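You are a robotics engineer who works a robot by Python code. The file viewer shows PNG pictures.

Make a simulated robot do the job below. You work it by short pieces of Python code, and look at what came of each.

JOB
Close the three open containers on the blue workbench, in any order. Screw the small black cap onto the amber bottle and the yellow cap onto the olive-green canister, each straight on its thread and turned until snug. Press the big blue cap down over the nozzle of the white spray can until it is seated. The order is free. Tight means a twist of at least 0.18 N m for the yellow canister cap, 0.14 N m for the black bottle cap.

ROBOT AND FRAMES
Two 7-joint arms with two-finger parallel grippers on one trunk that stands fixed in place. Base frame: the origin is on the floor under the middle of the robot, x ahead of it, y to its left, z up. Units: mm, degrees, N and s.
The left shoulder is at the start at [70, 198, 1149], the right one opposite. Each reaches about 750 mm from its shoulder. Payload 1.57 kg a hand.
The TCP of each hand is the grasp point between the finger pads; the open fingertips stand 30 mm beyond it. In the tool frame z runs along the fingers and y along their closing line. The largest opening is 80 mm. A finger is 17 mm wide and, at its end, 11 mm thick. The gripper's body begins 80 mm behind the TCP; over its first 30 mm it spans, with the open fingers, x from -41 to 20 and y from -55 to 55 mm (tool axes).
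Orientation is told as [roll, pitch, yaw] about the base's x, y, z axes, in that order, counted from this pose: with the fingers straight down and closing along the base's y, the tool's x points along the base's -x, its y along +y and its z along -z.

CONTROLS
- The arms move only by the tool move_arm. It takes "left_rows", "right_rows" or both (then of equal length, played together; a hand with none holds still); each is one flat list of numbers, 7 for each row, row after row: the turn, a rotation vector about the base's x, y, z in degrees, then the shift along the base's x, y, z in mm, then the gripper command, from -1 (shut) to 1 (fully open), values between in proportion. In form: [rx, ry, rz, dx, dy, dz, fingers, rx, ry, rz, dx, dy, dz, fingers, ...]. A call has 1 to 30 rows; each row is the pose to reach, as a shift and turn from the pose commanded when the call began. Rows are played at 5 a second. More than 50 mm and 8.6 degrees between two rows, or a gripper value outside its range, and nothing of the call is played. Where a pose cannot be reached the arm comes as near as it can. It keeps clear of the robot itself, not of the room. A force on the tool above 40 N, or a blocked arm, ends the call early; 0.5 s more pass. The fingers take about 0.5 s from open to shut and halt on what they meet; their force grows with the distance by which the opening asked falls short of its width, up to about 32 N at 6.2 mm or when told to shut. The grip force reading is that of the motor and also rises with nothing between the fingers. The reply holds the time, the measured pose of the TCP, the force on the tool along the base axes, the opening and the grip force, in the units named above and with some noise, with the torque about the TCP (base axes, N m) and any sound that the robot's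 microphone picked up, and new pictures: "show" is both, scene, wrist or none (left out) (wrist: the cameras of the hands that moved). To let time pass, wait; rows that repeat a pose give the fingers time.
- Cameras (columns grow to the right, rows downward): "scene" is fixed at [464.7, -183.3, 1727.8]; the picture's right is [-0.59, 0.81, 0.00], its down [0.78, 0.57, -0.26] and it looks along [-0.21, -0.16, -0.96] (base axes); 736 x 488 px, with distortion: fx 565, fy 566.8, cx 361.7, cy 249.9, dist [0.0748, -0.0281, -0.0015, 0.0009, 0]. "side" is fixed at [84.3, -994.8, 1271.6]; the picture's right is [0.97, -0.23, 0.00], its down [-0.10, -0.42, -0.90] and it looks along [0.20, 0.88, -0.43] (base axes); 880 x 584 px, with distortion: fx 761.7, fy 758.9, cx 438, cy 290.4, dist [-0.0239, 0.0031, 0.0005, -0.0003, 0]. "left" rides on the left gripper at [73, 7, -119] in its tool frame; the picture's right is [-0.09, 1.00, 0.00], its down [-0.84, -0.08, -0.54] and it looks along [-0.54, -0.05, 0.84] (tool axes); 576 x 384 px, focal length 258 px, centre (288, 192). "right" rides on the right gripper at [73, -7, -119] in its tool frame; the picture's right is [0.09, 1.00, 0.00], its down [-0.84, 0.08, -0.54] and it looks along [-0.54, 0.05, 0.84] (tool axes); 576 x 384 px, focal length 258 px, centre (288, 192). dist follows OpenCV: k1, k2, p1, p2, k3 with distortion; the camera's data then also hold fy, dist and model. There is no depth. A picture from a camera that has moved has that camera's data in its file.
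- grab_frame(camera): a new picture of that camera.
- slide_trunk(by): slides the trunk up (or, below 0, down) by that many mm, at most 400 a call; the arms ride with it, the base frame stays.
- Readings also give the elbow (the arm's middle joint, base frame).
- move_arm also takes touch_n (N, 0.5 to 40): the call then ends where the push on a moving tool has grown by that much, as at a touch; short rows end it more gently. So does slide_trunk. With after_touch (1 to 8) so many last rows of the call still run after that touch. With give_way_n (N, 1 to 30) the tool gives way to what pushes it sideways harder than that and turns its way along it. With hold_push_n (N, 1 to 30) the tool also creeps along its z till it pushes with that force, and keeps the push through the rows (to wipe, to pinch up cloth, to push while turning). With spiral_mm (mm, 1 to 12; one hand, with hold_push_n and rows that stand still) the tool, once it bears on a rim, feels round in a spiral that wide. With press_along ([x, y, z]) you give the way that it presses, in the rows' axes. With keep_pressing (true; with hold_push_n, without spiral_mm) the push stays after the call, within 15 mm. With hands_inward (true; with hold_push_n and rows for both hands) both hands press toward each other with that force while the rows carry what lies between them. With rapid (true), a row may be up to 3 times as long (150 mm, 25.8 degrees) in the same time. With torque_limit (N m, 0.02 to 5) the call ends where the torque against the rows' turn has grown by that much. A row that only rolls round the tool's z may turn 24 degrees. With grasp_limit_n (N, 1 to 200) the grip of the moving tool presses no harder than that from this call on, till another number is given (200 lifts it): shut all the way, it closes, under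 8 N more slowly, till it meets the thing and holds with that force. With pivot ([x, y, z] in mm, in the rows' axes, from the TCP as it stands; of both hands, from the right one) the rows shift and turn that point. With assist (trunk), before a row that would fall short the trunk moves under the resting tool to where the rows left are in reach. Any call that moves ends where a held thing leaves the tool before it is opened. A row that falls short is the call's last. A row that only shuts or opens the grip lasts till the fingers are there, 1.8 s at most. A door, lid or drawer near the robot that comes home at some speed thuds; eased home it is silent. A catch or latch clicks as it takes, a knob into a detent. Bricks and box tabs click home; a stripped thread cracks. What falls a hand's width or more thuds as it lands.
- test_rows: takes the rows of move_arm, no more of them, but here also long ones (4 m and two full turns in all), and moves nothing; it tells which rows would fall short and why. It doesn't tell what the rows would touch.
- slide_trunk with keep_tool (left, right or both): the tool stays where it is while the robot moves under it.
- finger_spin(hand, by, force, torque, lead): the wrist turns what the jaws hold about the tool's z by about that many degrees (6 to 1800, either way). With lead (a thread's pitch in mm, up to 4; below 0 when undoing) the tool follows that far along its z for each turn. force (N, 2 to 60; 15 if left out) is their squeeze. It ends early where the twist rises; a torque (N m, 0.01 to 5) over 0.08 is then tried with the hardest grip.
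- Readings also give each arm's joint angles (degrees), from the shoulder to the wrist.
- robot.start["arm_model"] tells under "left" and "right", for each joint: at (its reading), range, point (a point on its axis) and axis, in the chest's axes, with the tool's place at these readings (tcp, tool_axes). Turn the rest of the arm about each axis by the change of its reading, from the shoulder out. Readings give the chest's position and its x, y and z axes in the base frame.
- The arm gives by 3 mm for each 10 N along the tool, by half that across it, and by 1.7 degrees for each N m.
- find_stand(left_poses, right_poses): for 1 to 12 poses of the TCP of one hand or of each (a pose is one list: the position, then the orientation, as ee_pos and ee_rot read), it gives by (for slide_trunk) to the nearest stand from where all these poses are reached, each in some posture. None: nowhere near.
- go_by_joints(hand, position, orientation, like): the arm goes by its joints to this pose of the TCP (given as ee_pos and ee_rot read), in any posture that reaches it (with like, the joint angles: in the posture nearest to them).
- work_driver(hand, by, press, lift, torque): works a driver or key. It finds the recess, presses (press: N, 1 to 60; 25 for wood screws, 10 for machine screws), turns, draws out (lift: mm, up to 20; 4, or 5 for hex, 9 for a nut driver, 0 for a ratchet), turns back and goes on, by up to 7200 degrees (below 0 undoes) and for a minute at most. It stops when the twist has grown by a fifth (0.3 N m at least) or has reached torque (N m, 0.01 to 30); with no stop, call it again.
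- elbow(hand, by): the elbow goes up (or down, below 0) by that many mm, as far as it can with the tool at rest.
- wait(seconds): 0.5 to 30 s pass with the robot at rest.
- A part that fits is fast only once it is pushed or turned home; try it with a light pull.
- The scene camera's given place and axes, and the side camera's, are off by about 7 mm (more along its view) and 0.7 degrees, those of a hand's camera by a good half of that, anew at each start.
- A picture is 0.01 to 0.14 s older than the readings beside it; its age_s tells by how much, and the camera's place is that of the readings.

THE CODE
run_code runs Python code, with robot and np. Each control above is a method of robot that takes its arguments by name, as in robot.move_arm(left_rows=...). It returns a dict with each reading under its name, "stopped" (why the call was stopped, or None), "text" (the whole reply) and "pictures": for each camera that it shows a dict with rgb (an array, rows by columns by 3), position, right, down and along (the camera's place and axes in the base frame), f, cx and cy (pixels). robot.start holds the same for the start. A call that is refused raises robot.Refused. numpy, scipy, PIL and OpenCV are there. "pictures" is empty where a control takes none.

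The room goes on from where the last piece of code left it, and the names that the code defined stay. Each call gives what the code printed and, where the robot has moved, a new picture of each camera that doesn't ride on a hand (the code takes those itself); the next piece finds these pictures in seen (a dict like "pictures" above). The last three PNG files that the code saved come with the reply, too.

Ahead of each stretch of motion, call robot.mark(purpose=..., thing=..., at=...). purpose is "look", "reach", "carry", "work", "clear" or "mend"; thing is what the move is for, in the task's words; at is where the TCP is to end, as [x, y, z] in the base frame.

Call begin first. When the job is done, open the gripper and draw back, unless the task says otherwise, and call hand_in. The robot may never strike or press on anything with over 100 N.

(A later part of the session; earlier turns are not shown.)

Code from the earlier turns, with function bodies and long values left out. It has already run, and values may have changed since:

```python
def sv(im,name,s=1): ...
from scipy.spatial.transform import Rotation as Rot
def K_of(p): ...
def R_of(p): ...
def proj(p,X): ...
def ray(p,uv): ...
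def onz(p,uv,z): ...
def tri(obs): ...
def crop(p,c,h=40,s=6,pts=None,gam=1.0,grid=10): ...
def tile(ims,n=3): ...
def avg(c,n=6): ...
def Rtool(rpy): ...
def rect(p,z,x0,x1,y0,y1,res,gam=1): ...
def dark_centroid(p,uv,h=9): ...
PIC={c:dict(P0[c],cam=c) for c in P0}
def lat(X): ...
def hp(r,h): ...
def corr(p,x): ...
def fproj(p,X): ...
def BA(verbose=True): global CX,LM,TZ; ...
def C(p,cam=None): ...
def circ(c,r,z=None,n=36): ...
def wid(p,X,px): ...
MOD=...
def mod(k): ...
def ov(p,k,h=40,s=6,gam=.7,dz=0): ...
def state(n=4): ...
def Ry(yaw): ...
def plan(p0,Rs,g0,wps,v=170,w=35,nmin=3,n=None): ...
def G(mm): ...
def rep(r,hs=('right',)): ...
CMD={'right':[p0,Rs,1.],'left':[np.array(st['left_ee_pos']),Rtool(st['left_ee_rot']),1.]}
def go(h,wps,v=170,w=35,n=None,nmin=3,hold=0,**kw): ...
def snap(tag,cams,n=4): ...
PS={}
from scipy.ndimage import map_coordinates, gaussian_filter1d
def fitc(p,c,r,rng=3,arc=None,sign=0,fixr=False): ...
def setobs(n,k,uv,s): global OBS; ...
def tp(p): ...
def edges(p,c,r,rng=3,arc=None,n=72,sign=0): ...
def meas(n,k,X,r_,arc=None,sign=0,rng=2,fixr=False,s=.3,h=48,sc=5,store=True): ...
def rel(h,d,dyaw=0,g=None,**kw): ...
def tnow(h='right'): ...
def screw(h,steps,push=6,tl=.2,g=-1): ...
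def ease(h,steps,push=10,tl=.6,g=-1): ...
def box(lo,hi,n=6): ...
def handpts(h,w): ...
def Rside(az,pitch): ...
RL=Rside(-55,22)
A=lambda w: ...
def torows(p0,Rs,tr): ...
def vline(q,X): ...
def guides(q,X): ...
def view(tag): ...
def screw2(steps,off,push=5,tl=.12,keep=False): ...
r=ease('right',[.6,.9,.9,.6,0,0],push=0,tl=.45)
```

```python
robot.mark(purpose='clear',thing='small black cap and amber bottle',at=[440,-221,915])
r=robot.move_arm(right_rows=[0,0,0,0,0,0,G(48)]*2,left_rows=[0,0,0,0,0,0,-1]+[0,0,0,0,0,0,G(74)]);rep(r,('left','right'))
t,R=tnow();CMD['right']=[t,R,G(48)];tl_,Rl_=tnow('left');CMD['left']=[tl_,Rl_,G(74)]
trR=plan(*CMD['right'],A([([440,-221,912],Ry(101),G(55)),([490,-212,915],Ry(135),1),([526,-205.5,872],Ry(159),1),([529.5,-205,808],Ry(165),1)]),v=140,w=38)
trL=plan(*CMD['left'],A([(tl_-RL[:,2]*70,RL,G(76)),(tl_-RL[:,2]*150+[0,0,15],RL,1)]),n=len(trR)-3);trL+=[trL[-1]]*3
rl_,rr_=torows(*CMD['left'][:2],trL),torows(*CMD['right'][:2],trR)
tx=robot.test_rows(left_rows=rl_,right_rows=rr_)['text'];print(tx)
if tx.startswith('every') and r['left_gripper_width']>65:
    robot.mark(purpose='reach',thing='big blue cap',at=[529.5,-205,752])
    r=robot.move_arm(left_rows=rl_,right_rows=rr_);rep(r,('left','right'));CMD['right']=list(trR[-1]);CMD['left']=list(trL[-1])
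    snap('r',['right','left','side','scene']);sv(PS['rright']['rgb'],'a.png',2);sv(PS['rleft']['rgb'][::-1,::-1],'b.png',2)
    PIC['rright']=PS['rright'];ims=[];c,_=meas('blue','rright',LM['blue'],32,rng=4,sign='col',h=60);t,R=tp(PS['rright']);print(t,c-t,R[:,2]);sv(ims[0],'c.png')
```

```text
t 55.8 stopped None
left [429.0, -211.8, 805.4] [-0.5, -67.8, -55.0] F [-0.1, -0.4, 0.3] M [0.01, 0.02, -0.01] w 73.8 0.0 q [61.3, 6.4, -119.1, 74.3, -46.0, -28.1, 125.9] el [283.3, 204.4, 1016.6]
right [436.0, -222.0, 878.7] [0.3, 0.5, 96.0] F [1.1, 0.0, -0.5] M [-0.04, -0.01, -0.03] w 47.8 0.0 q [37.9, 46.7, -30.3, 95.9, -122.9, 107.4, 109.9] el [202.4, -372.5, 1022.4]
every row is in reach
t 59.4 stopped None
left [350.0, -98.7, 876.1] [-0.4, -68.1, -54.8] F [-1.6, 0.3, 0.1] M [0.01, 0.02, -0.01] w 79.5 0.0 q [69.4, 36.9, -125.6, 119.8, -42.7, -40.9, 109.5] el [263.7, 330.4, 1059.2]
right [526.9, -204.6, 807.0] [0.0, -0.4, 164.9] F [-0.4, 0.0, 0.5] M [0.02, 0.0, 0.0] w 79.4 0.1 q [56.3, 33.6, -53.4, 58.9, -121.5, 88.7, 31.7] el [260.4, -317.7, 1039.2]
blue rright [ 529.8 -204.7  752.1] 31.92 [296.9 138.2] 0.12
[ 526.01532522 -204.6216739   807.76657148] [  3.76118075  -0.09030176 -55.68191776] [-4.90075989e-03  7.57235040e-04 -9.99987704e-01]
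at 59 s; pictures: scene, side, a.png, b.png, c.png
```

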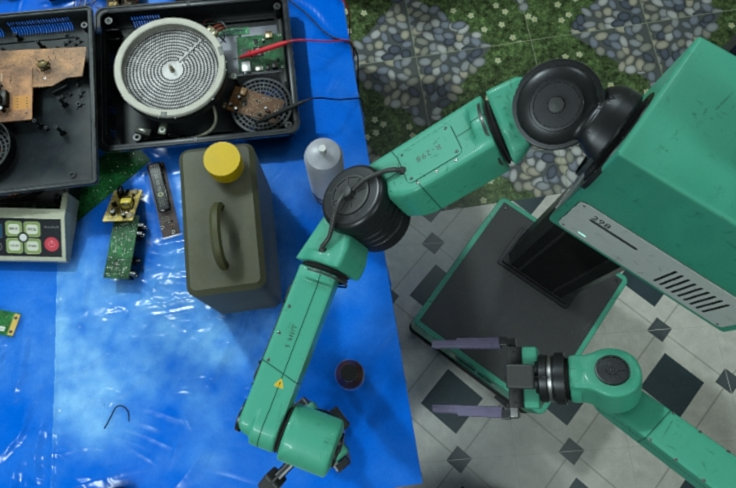

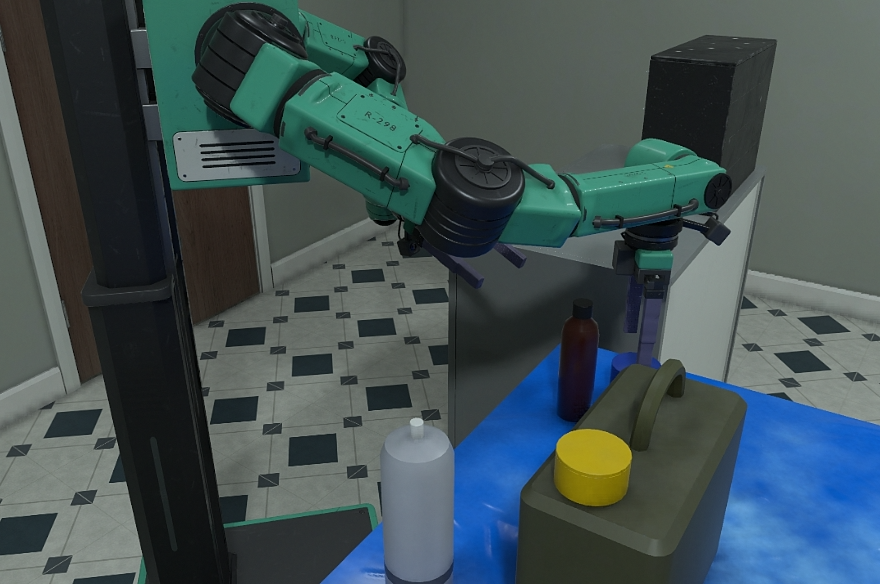

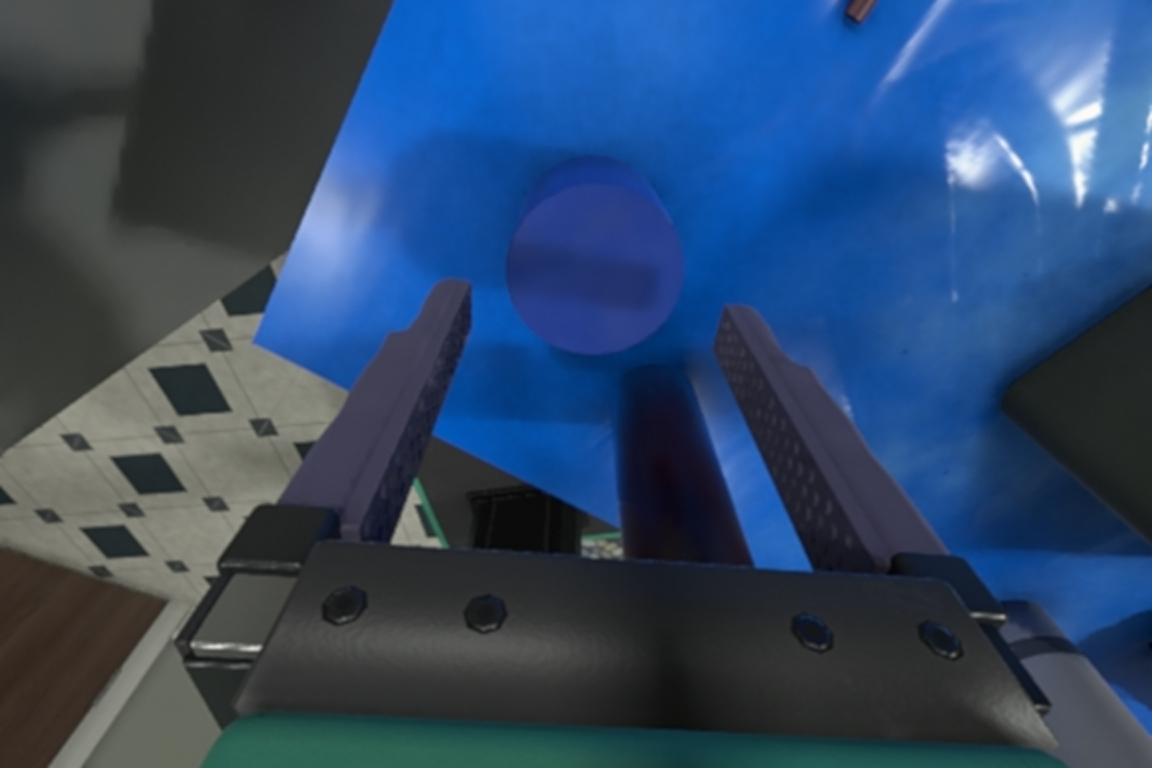

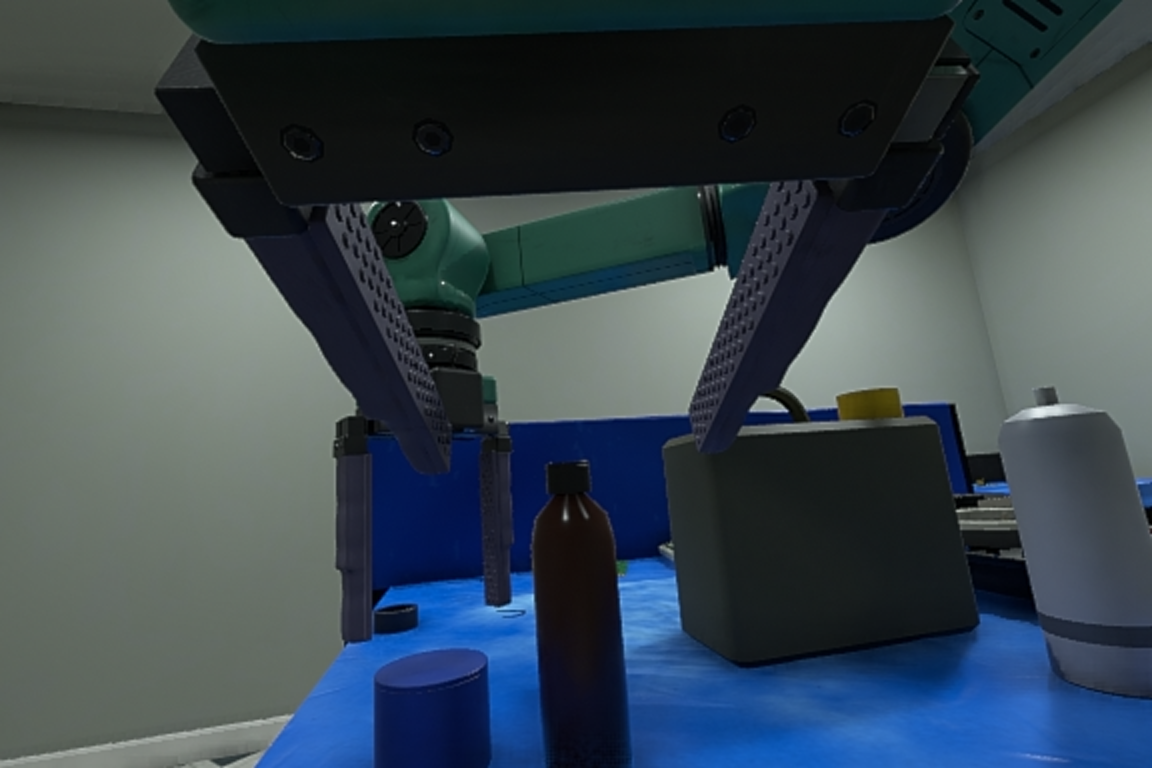

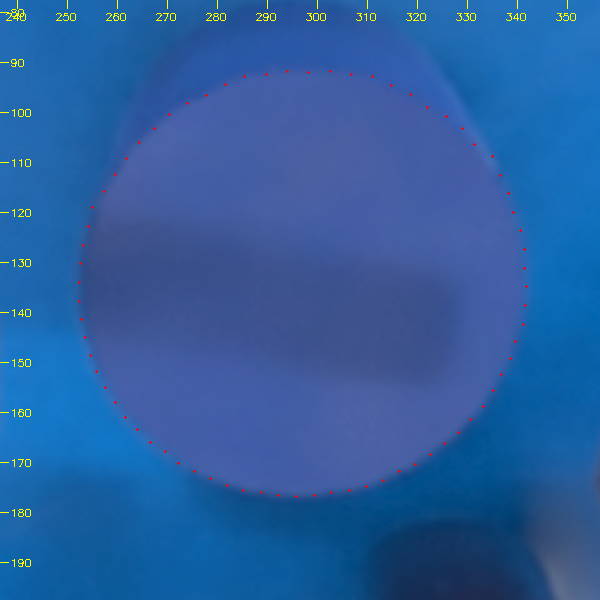

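```python
CMD['right']=[t,R,1.]
r=go('right',[([529.5,-204.7,751],Ry(165),G(76))],v=80)
r=robot.move_arm(right_rows=[0,0,0,0,0,0,-1],grasp_limit_n=30);CMD['right'][2]=-1;rep(r)
snap('s',['right','left']);PIC['sright']=PS['sright'];ims=[];c,_=meas('bl','sright',LM['blue'],32,rng=5,sign='col',h=75,arc=[(-70,40),(110,220)],store=False);del PIC['sright']
t,R=tp(PS['sright']);BLOFF=R.T@(c-t);print(t,BLOFF,R[:,2]);sv(ims[0],'c.png')
wb=[([531,-208,890],Ry(165),-1),([470,-265,972],Ry(165),-1),([260,-415,990],Ry(165),-1),([183.6,-465.4,966],Ry(165),-1)]
print(robot.test_rows(right_rows=torows(*CMD['right'][:2],plan(*CMD['right'],A(wb),v=200)))['text'])
```

```text
t 61.0 stopped None
right [533.7, -205.3, 747.1] [0.0, -0.1, 164.9] F [0.6, -0.1, 0.8] M [-0.04, 0.03, -0.02] w 76.0 0.1 q [53.9, 28.1, -54.7, 46.9, -123.6, 79.5, 27.0] el [265.8, -294.2, 1026.9]
t 62.3 stopped None
right [534.1, -204.6, 748.0] [0.0, -0.3, 164.9] F [0.4, 1.0, -0.1] M [0.01, -0.01, 0.0] w 63.6 32.1 q [54.1, 28.0, -54.6, 46.6, -123.5, 79.7, 26.8] el [268.5, -296.0, 1024.7]
bl sright [ 530.6 -204.   752.1] 32.13 [299.3 190.4] 0.13
[ 533.50254391 -205.15703347  749.02733408] [-3.08975909 -0.41547081 -3.04847378] [-3.15110266e-03 -1.72565508e-04 -9.99995020e-01]
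every row is in reach
at 62 s; pictures: scene, side, c.png
```

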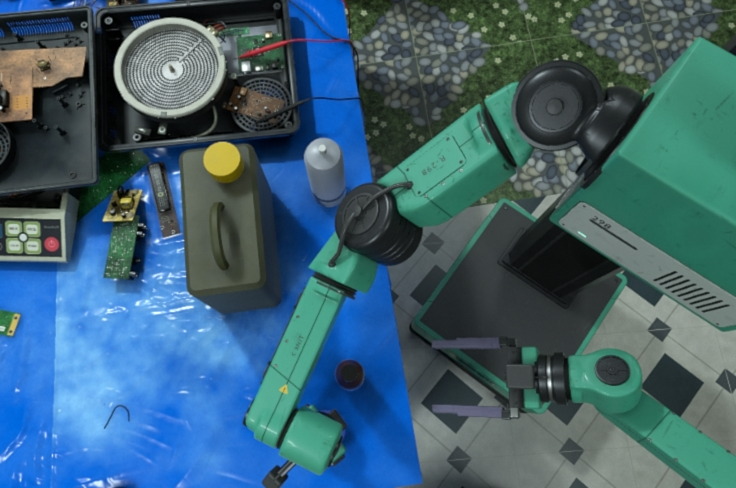

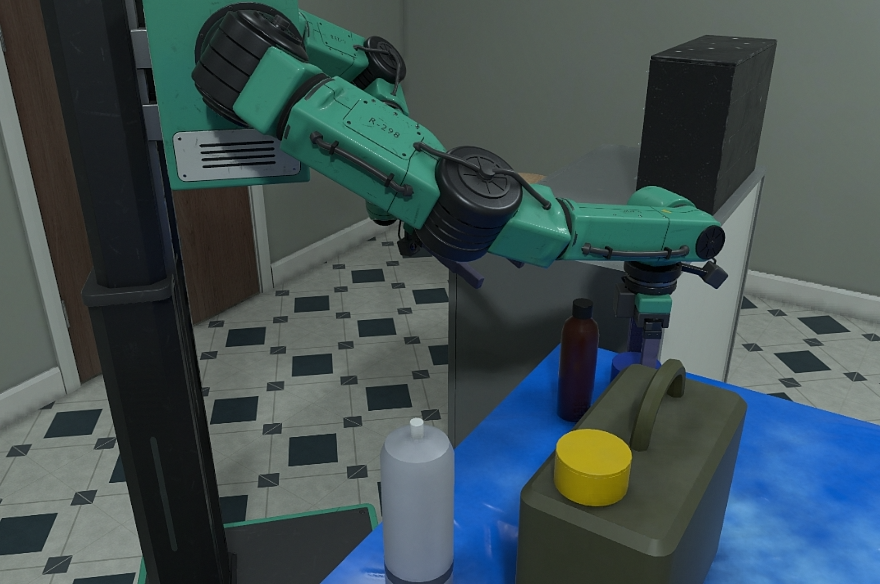

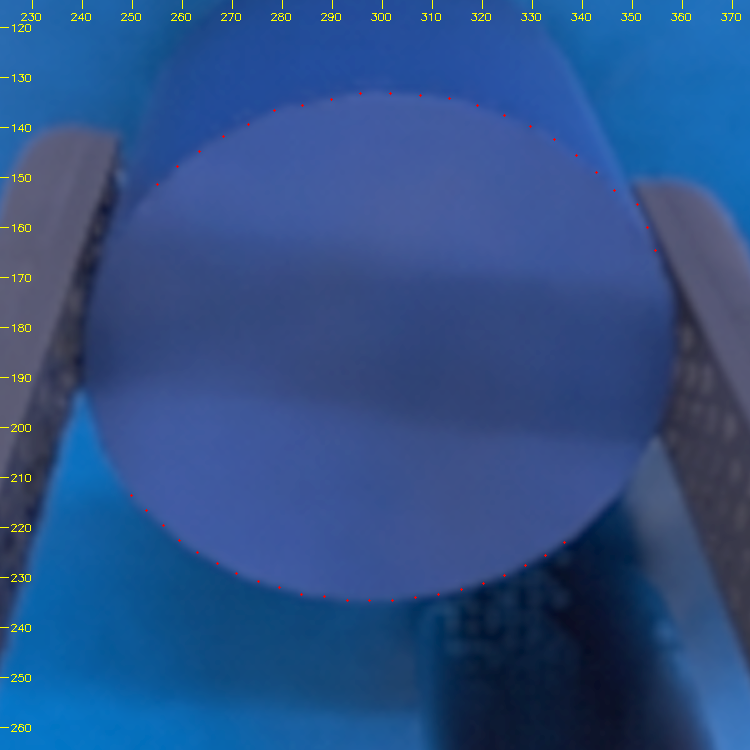

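```python
CMD['right']=[t,Ry(165),-1]
robot.mark(purpose='carry',thing='big blue cap',at=[186.5,-466.5,915])
r=go('right',[([533,-208,890],Ry(165),-1),([470,-265,972],Ry(165),-1),([260,-415,985],Ry(165),-1),([186.5,-466.5,957],Ry(165),-1)],v=200)
snap('t',['right','left','side','scene']);t,R=tp(PS['tright']);print(t,R[:,2],t+R@BLOFF)
LM['bl']=t+R@BLOFF;MOD['bl']=[(32,LM['bl'][2]),(32,LM['bl'][2]-52)];MOD['noz']=[(5.9,891.9),(27.8,870),(32,857),(32,700)]
def cv_(tag,names=('noz','bl')):
    pts=np.vstack([mod(n) for n in names]);o=[]
    for c,h,s in(('side',80,4),('left',40,8),('right',80,4),('scene',40,8)):
        q=C(PS[tag+c]);o.append(crop(q,fproj(q,LM['noz'])[0],h,s,pts=fproj(q,pts),gam=.7))
    sv(tile(o,2),'c.png')
cv_('t')
```

```text
t 67.1 stopped None
right [188.1, -467.4, 954.9] [-0.1, 0.2, 164.9] F [-0.2, 0.3, 1.1] M [0.0, 0.0, 0.03] w 63.6 31.9 q [64.7, 138.7, -79.5, 115.2, -75.4, 76.1, -8.4] el [-81.0, -382.5, 1229.0]
[ 187.24474494 -466.75389209  955.66720943] [ 0.00201578  0.00107448 -0.99999739] [ 184.36344603 -465.55188873  958.71117463]
at 67 s; pictures: scene, side, c.png
```

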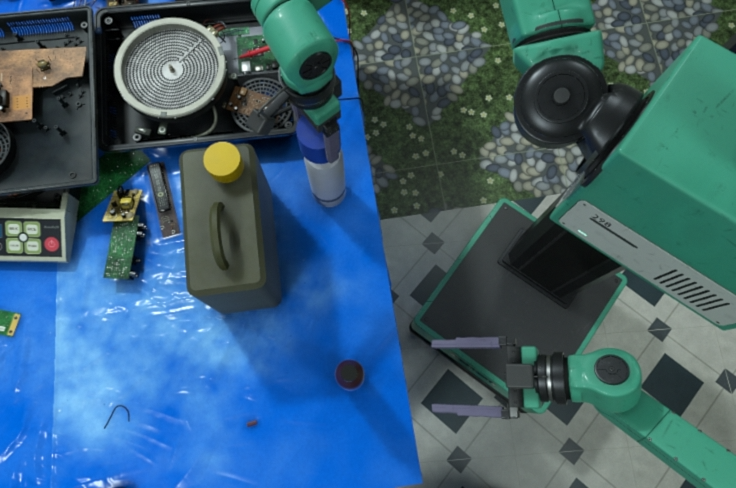

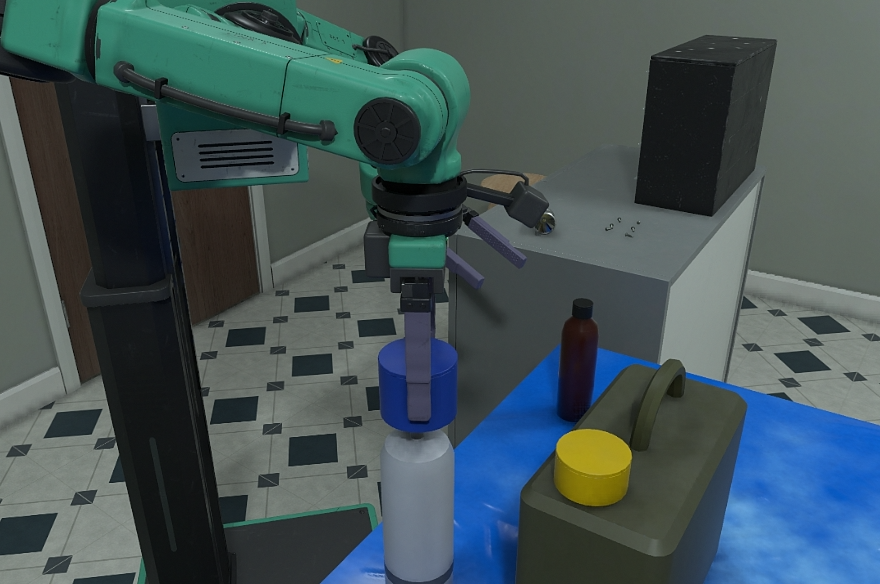

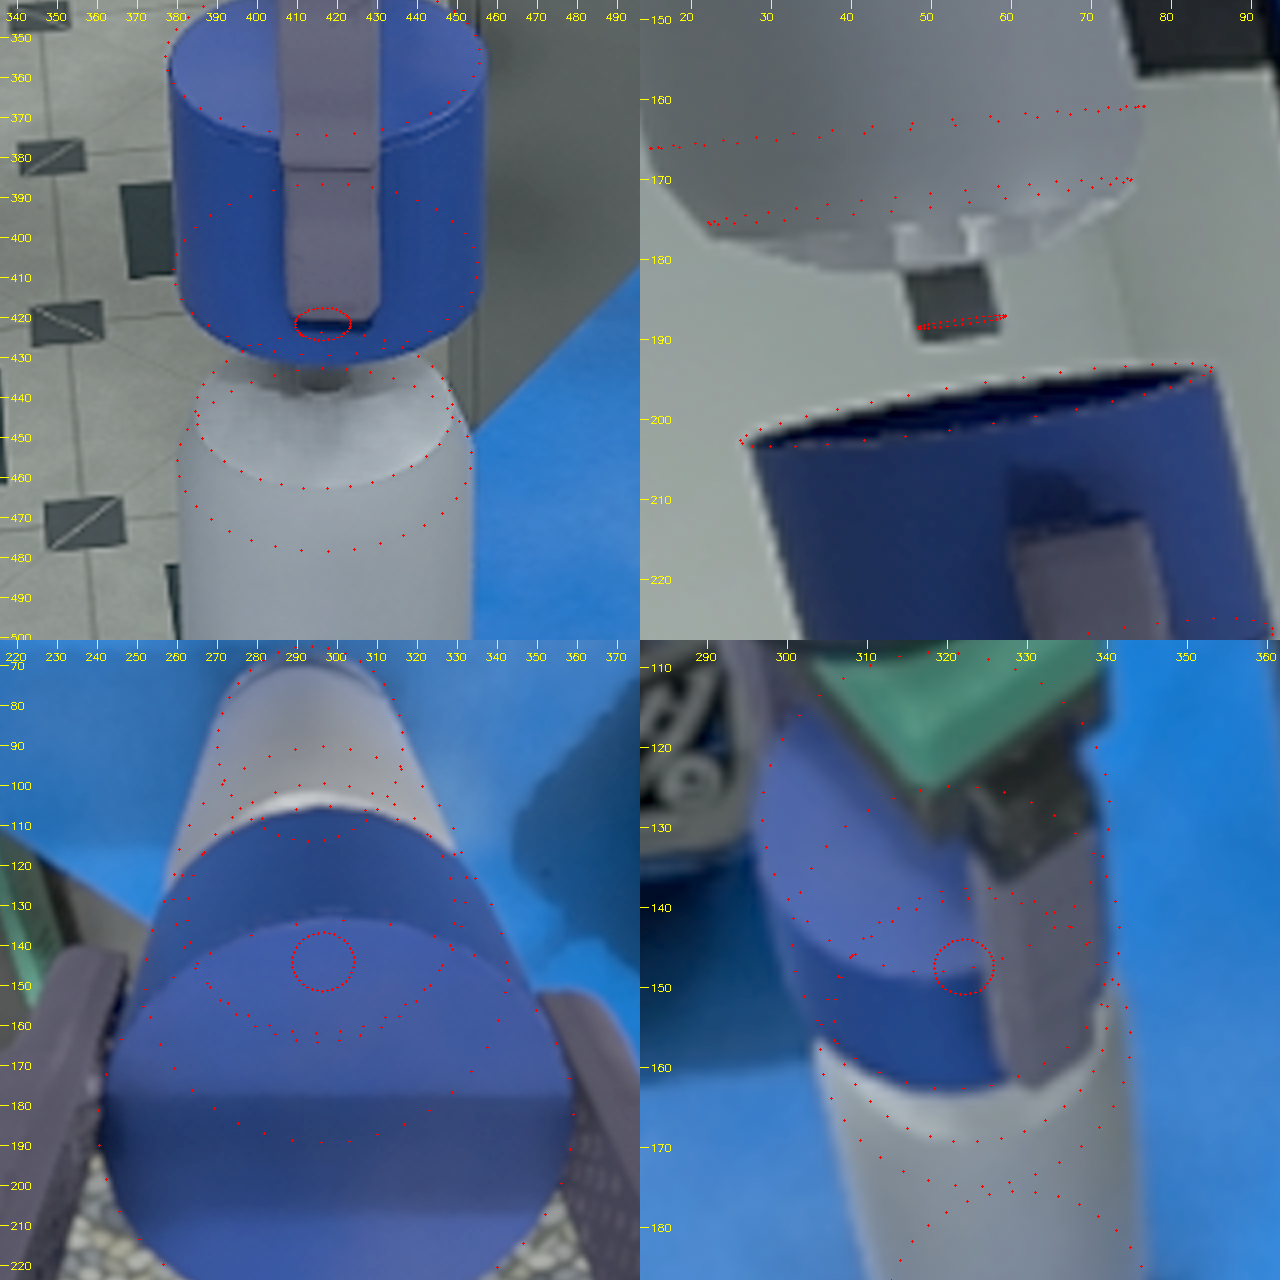

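```python
r=rel('right',[-1.4,.2,-31],v=55)
snap('u',['right','left','side','scene']);t,R=tp(PS['uright']);print(t,R[:,2],t+R@BLOFF)
def silh(q,c,r,zs,rng=4):
    """lateral offset (mm) and radius of a vertical cylinder from its two silhouette edges"""
    d=np.array([c[0],c[1],0])-q['position'];d[2]=0;D_=np.linalg.norm(d);d/=D_;s=np.cross(d,[0,0,1]);out=[]
    ss=np.arange(-rng-2,rng+2,.05)
    for z in zs:
        e=[]
        for sg in(-1,1):
            uv=fproj(q,np.array([c[0],c[1],z])+np.outer(sg*r+ss,s))
            v=np.stack([map_coordinates(q['rgb'][...,k].astype(float),[uv[:,1],uv[:,0]],order=3,mode='nearest') for k in range(3)],-1)
            dv=gaussian_filter1d(v,8,axis=0,order=1);g=np.abs(dv@[.3,.59,.11])+.1*np.linalg.norm(dv,axis=1);g[:40]=0;g[-40:]=0;e.append(sg*r+ss[g.argmax()])
        out.append(((e[0]+e[1])/2,(e[1]-e[0])/2))
    return s[:2].round(2),np.median(out,0).round(2)
def align(tag):
    t,R=tp(PS[tag+'right']);top=(t+R@BLOFF)[2]
    for c in('side','left'):
        q=C(PS[tag+c]);print(c,'can',silh(q,LM['noz'],32,np.arange(825,853,2)),'cap',silh(q,LM['noz'],32,np.arange(top-47,top-20,2))[1])
    LM['bl']=t+R@BLOFF;MOD['bl']=[(32,top),(32,top-52)];cv_(tag)
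align('u')
```

```text
t 68.5 stopped None
right [186.1, -465.8, 927.1] [-0.1, 0.3, 164.9] F [-0.5, 0.1, -0.8] M [0.01, 0.02, -0.02] w 63.6 31.9 q [65.6, 137.5, -84.7, 115.9, -78.4, 71.8, -7.6] el [-80.7, -384.3, 1219.3]
[ 185.16762306 -465.70370108  927.18767639] [ 0.00315015  0.00128352 -0.99999421] [ 182.28163288 -464.50529592  930.22861463]
side can (array([ 0.98, -0.18]), array([-1.000e-02,  3.258e+01])) cap [-0.8  32.42]
left can (array([-0.98,  0.18]), array([ 0.36, 32.25])) cap [ 1.15 32.02]
at 68 s; pictures: scene, side, c.png
```

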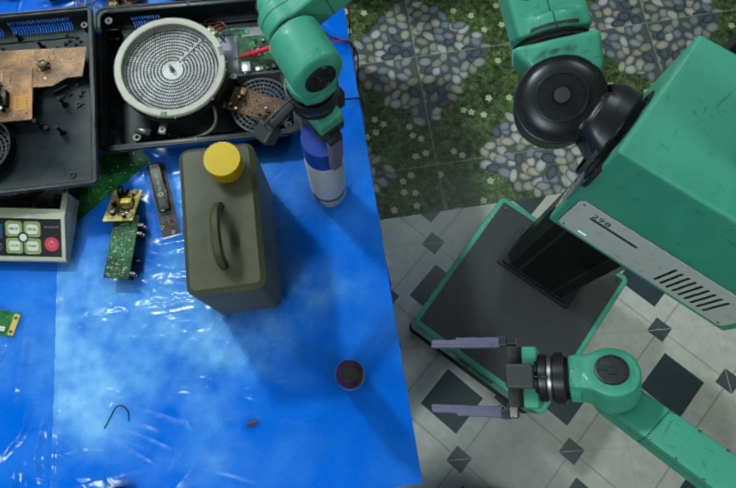

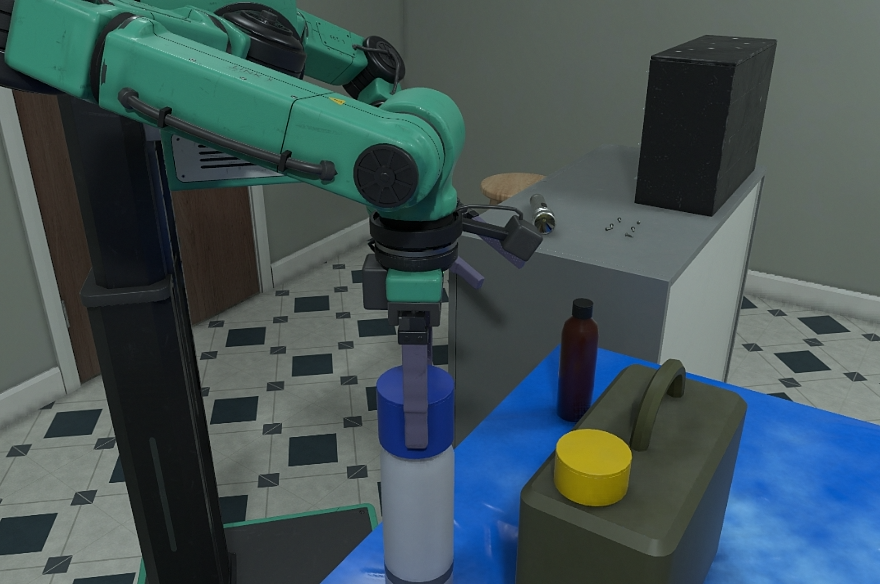

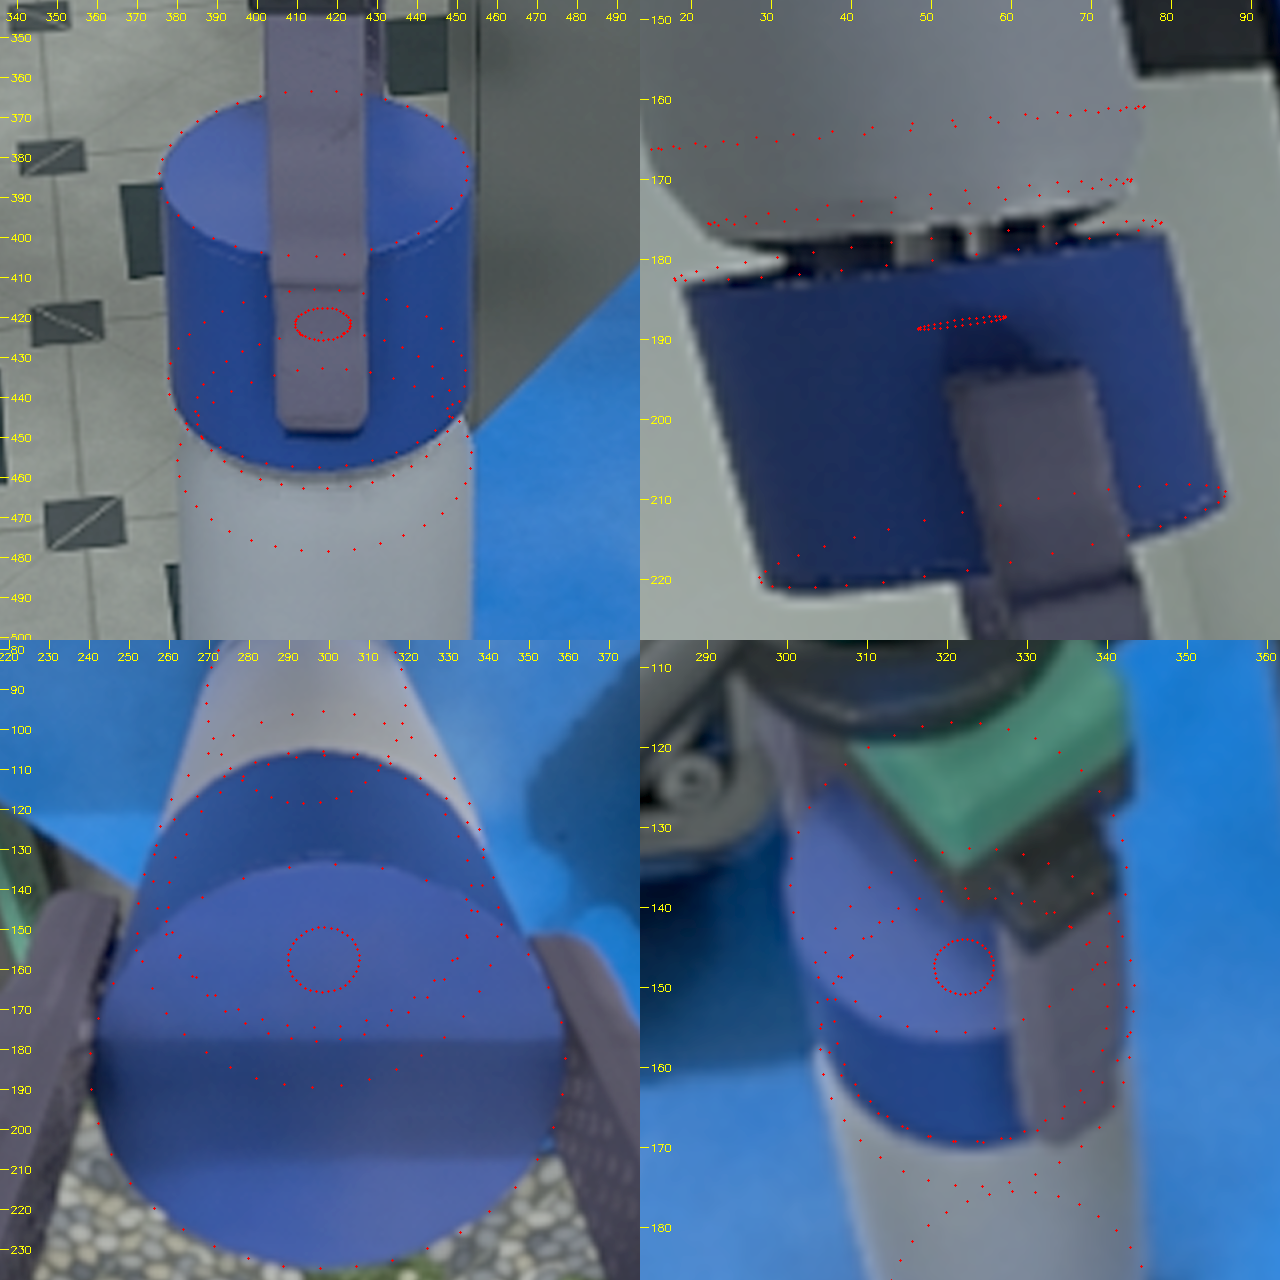

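```python
q=C(PS['uright']);s2,(o2,r2)=silh(q,LM['noz'],32,np.arange(770,835,3));capo=(LM['bl']+R[:,2]*50-LM['noz'])[:2]@s2;print(s2,o2,r2,capo)
d=np.linalg.solve(np.array([[.98,-.18],s2]),[.8,o2-capo]);print(d)
if np.linalg.norm(d)<2.5:
    robot.mark(purpose='work',thing='big blue cap',at=[186,-466.5,910])
    p,R_,g=CMD['right']
    r=go('right',[(p+[d[0],d[1],-4],R_,g),(p+[d[0],d[1],-25],R_,g)],v=12,touch_n=5);print([l for l in r['text'].split('\n') if not l.startswith(('left_','right_','chest','trunk','clock')) or 'mean' in l])
    snap('v',['right','left','side','scene']);t,R=tp(PS['vright']);print(t,R[:,2],t+R@BLOFF);align('v')
```

```text
[0.08 1.  ] 1.39 33.91 0.8680253401862228
[0.89898978 0.45005548]
t 70.1 stopped stopped in row 6 (right hand): the force on the tool changed by as much as was asked; the commanded pose now lies on the row's line, as far along as the tool got
right [185.0, -466.6, 920.5] [-0.1, 0.2, 164.8] F [0.1, -0.4, 1.1] M [0.01, -0.01, -0.01] w 63.6 31.8 q [65.4, 136.9, -85.6, 115.6, -78.9, 71.0, -7.3] el [-78.7, -390.5, 1220.7]
["right joints allow a turn about the tool's z of: [200.0, -160.0]", "stopped in row 6 (right hand): the force on the tool changed by as much as was asked; the commanded pose now lies on the row's line, as far along as the tool got"]
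[ 186.860329   -466.10720161  921.58139458] [ 3.06383945e-03  2.67684123e-04 -9.99995271e-01] [ 183.9748979  -464.90499838  924.62136405]
side can (array([ 0.98, -0.18]), array([-0.38, 32.56])) cap [ 0.1 32.8]
left can (array([-0.98,  0.18]), array([ 0.57, 32.25])) cap [ 0.71 31.99]
at 70 s; pictures: scene, side, c.png
```

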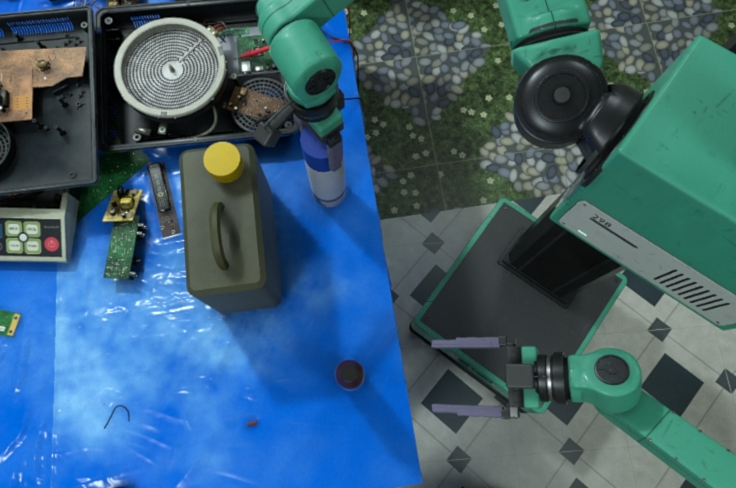

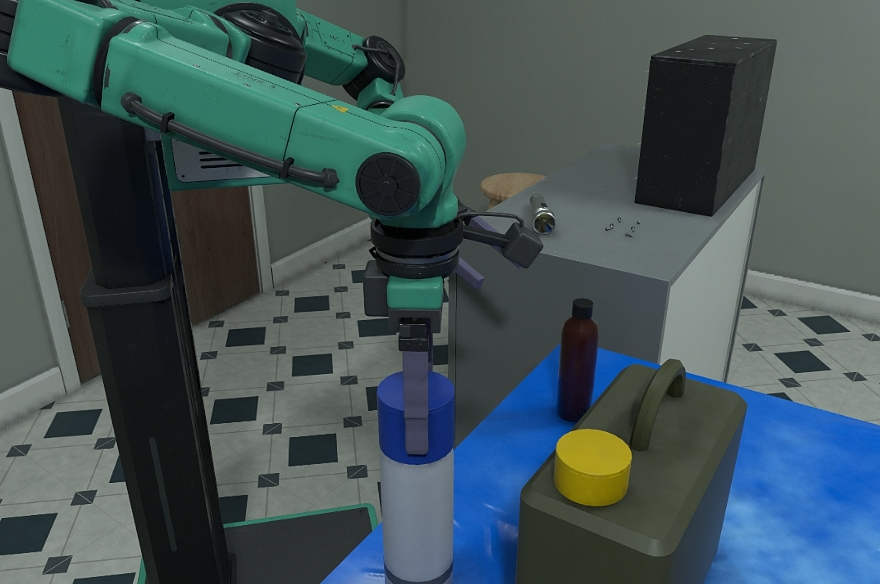

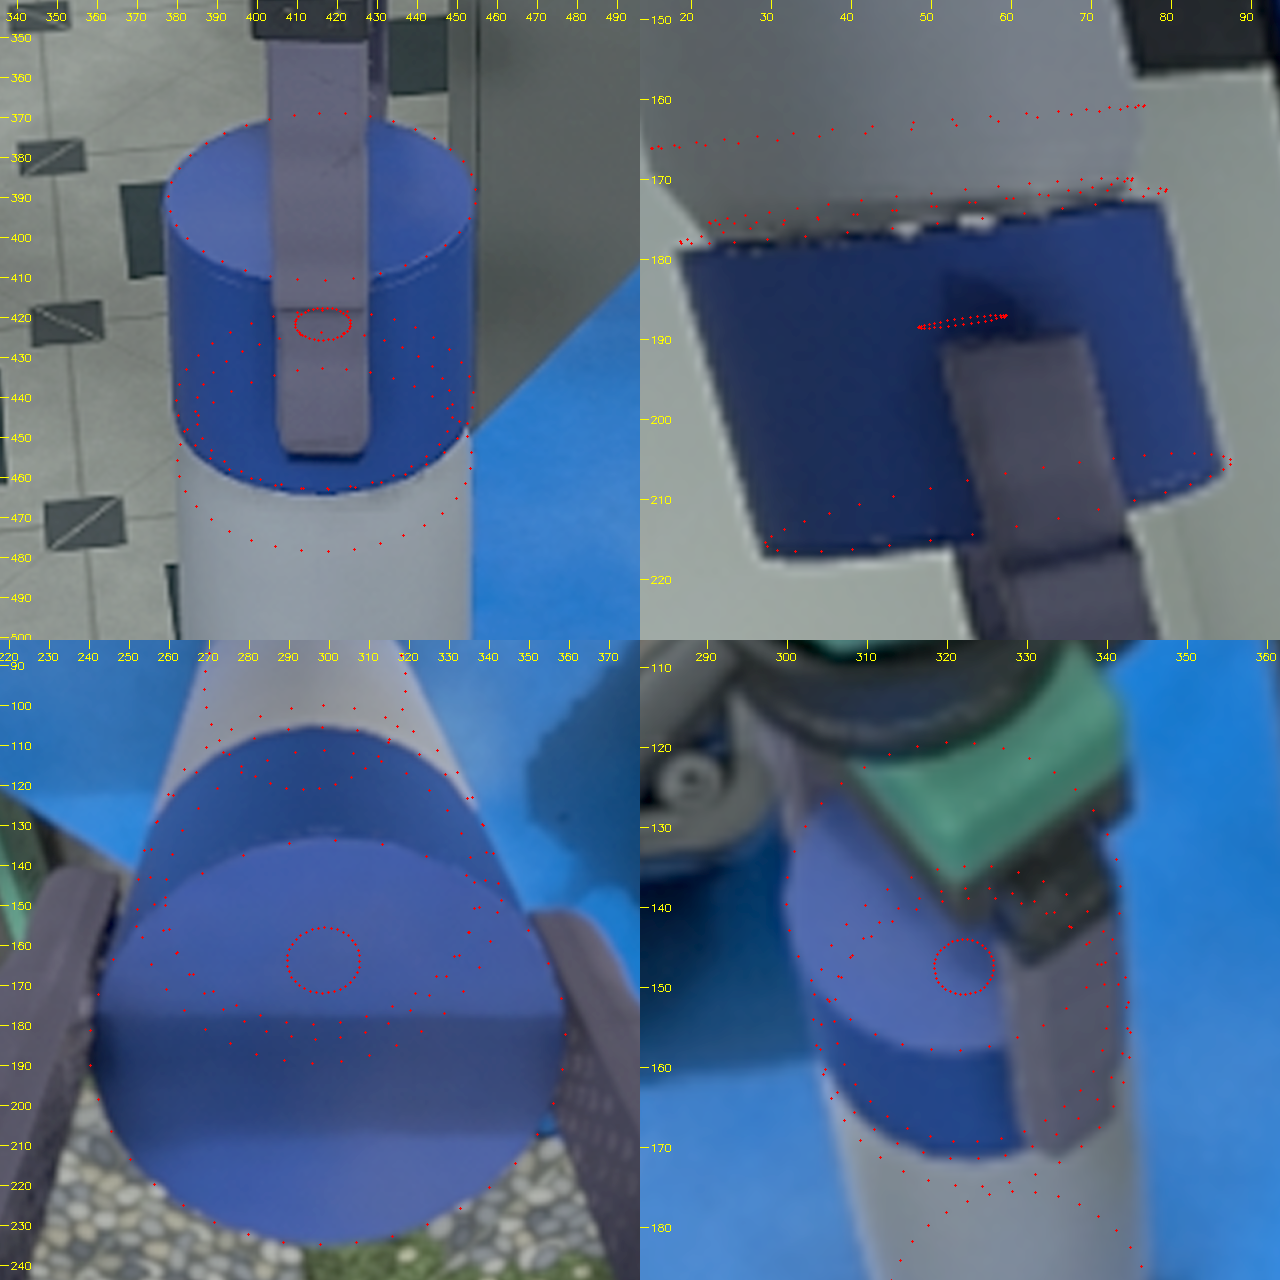

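```python
def extra(r): print([l for l in r['text'].split('\n') if not l.startswith(('left_','right_','chest','trunk','clock')) or 'mean' in l])
r=robot.move_arm(right_rows=[0,0,0,0,0,0,-1]*7,hold_push_n=25,keep_pressing=True);rep(r);extra(r)
snap('w',['right','left','side','scene']);t,R=tp(PS['wright']);print(t,R[:,2],t+R@BLOFF);align('w')
```

```text
t 71.6 stopped None
right [185.7, -465.0, 919.4] [0.3, 0.1, 164.8] F [-1.1, -3.3, 24.7] M [-0.03, 0.28, 0.02] w 63.6 32.2 q [65.1, 136.4, -85.8, 115.2, -79.2, 70.4, -7.1] el [-76.7, -391.6, 1218.5]
['left_mean force: [-0.03, -0.01, -0.09]', 'right_mean force: [-0.4, -3.17, 20.54]', "right joints allow a turn about the tool's z of: [200.0, -160.0]", 'heard: snap']
[ 184.95974926 -465.06968682  920.12681493] [ 0.00132622 -0.00646242 -0.99997824] [ 182.08028999 -463.84538114  923.16362403]
side can (array([ 0.98, -0.18]), array([-0.45, 32.57])) cap [-0.83 32.26]
left can (array([-0.98,  0.18]), array([-0.55, 32.28])) cap [-0.25 32.02]
at 72 s; pictures: scene, side, c.png
```

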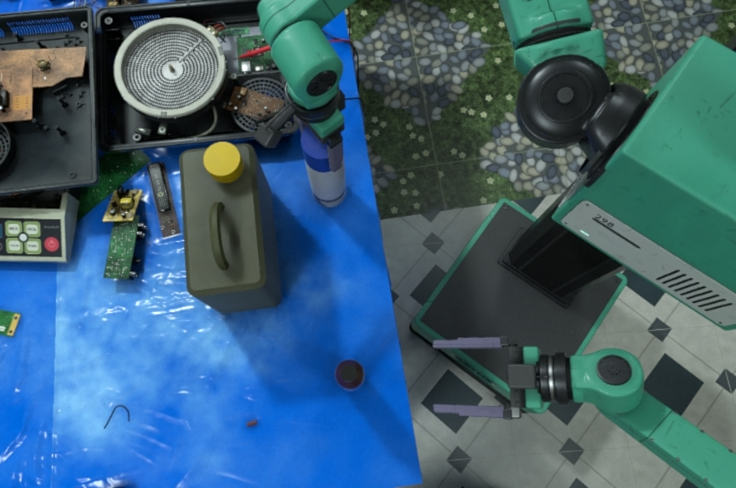

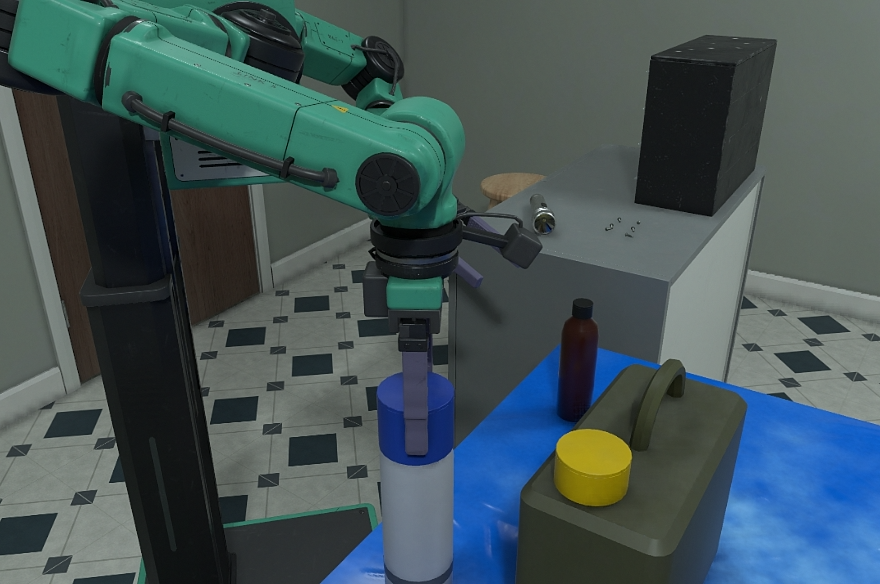

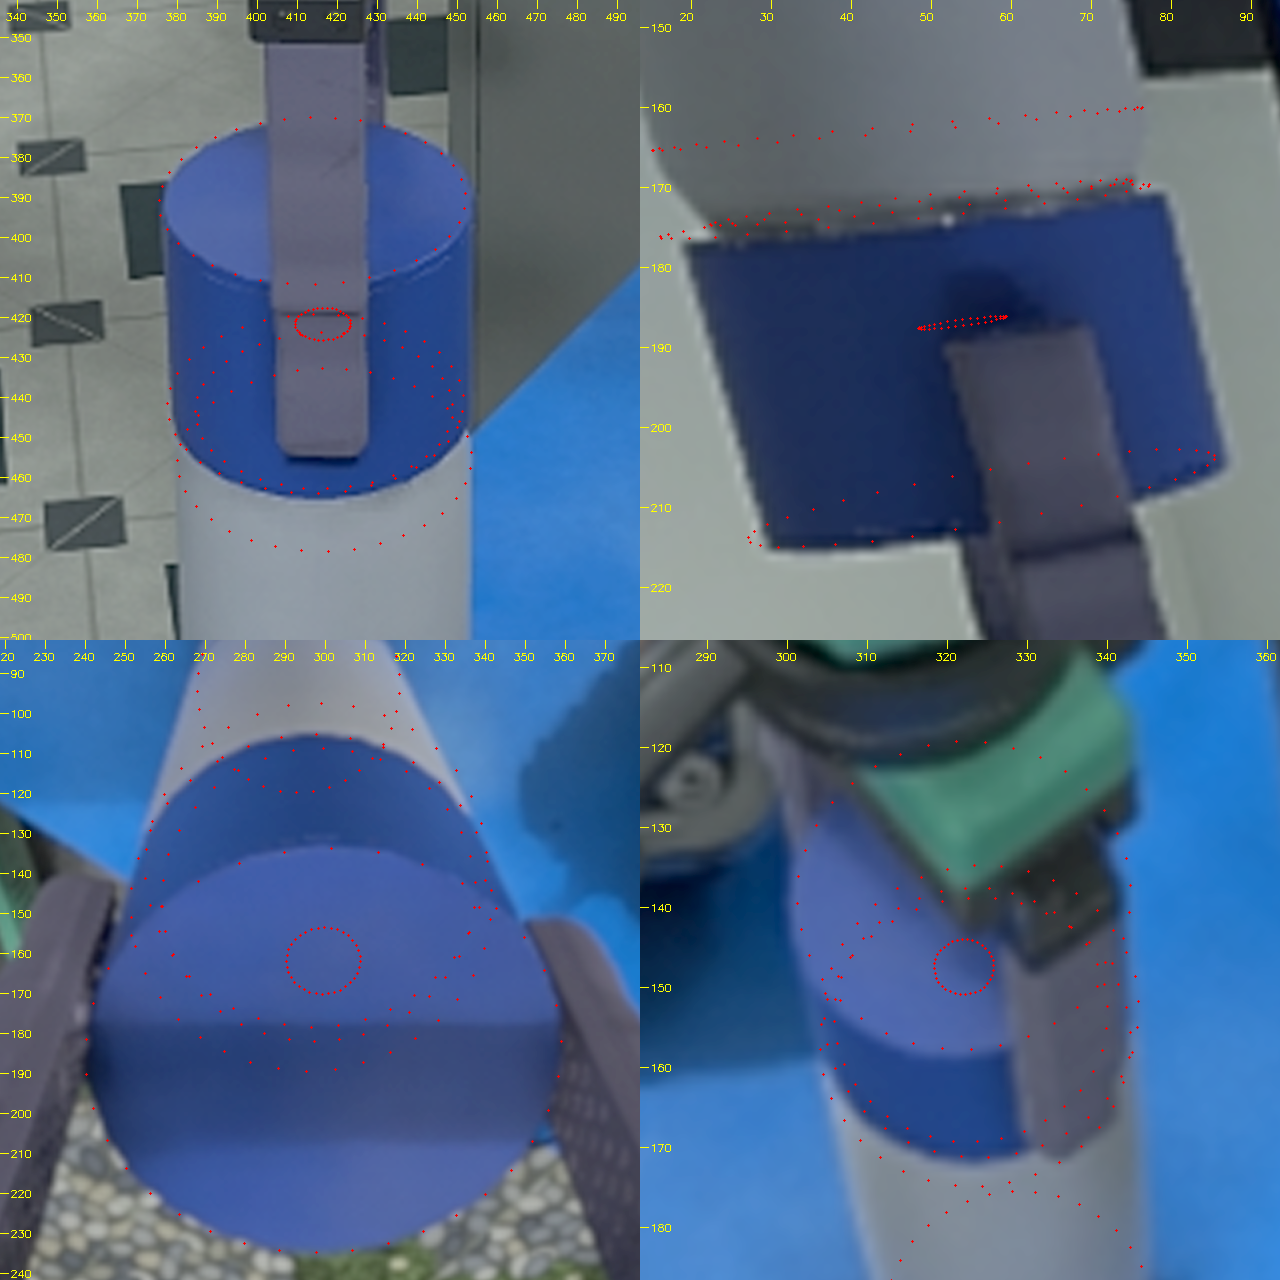

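```python
rows=[]
for dz in(3,6.5,9.5,11.5,11.5,11.5): rows+=[0,0,0,0,0,dz,-1]
r=robot.move_arm(right_rows=rows);rep(r);extra(r)
snap('x',['right','left','side','scene']);t,R=tp(PS['xright']);print(t)
sv(tile([crop(PS['wside'],(418,555),40,6),crop(PS['xside'],(418,555),40,6),crop(PS['wleft'],(45,175),40,6),crop(PS['xleft'],(45,175),40,6)],2),'c.png')
```

```text
t 73.1 stopped None
right [184.9, -466.2, 920.4] [-0.1, 0.1, 164.9] F [0.6, -0.5, -3.2] M [-0.01, 0.0, 0.0] w 63.6 31.8 q [65.1, 137.4, -85.5, 115.9, -78.6, 70.7, -7.6] el [-79.1, -388.5, 1223.0]
['left_mean force: [0.18, 0.14, 0.0]', 'right_mean force: [0.15, -0.39, -2.95]', "right joints allow a turn about the tool's z of: [190.0, -160.0]"]
[ 184.55474111 -464.31574937  921.79421393]
at 73 s; pictures: scene, side, c.png
```

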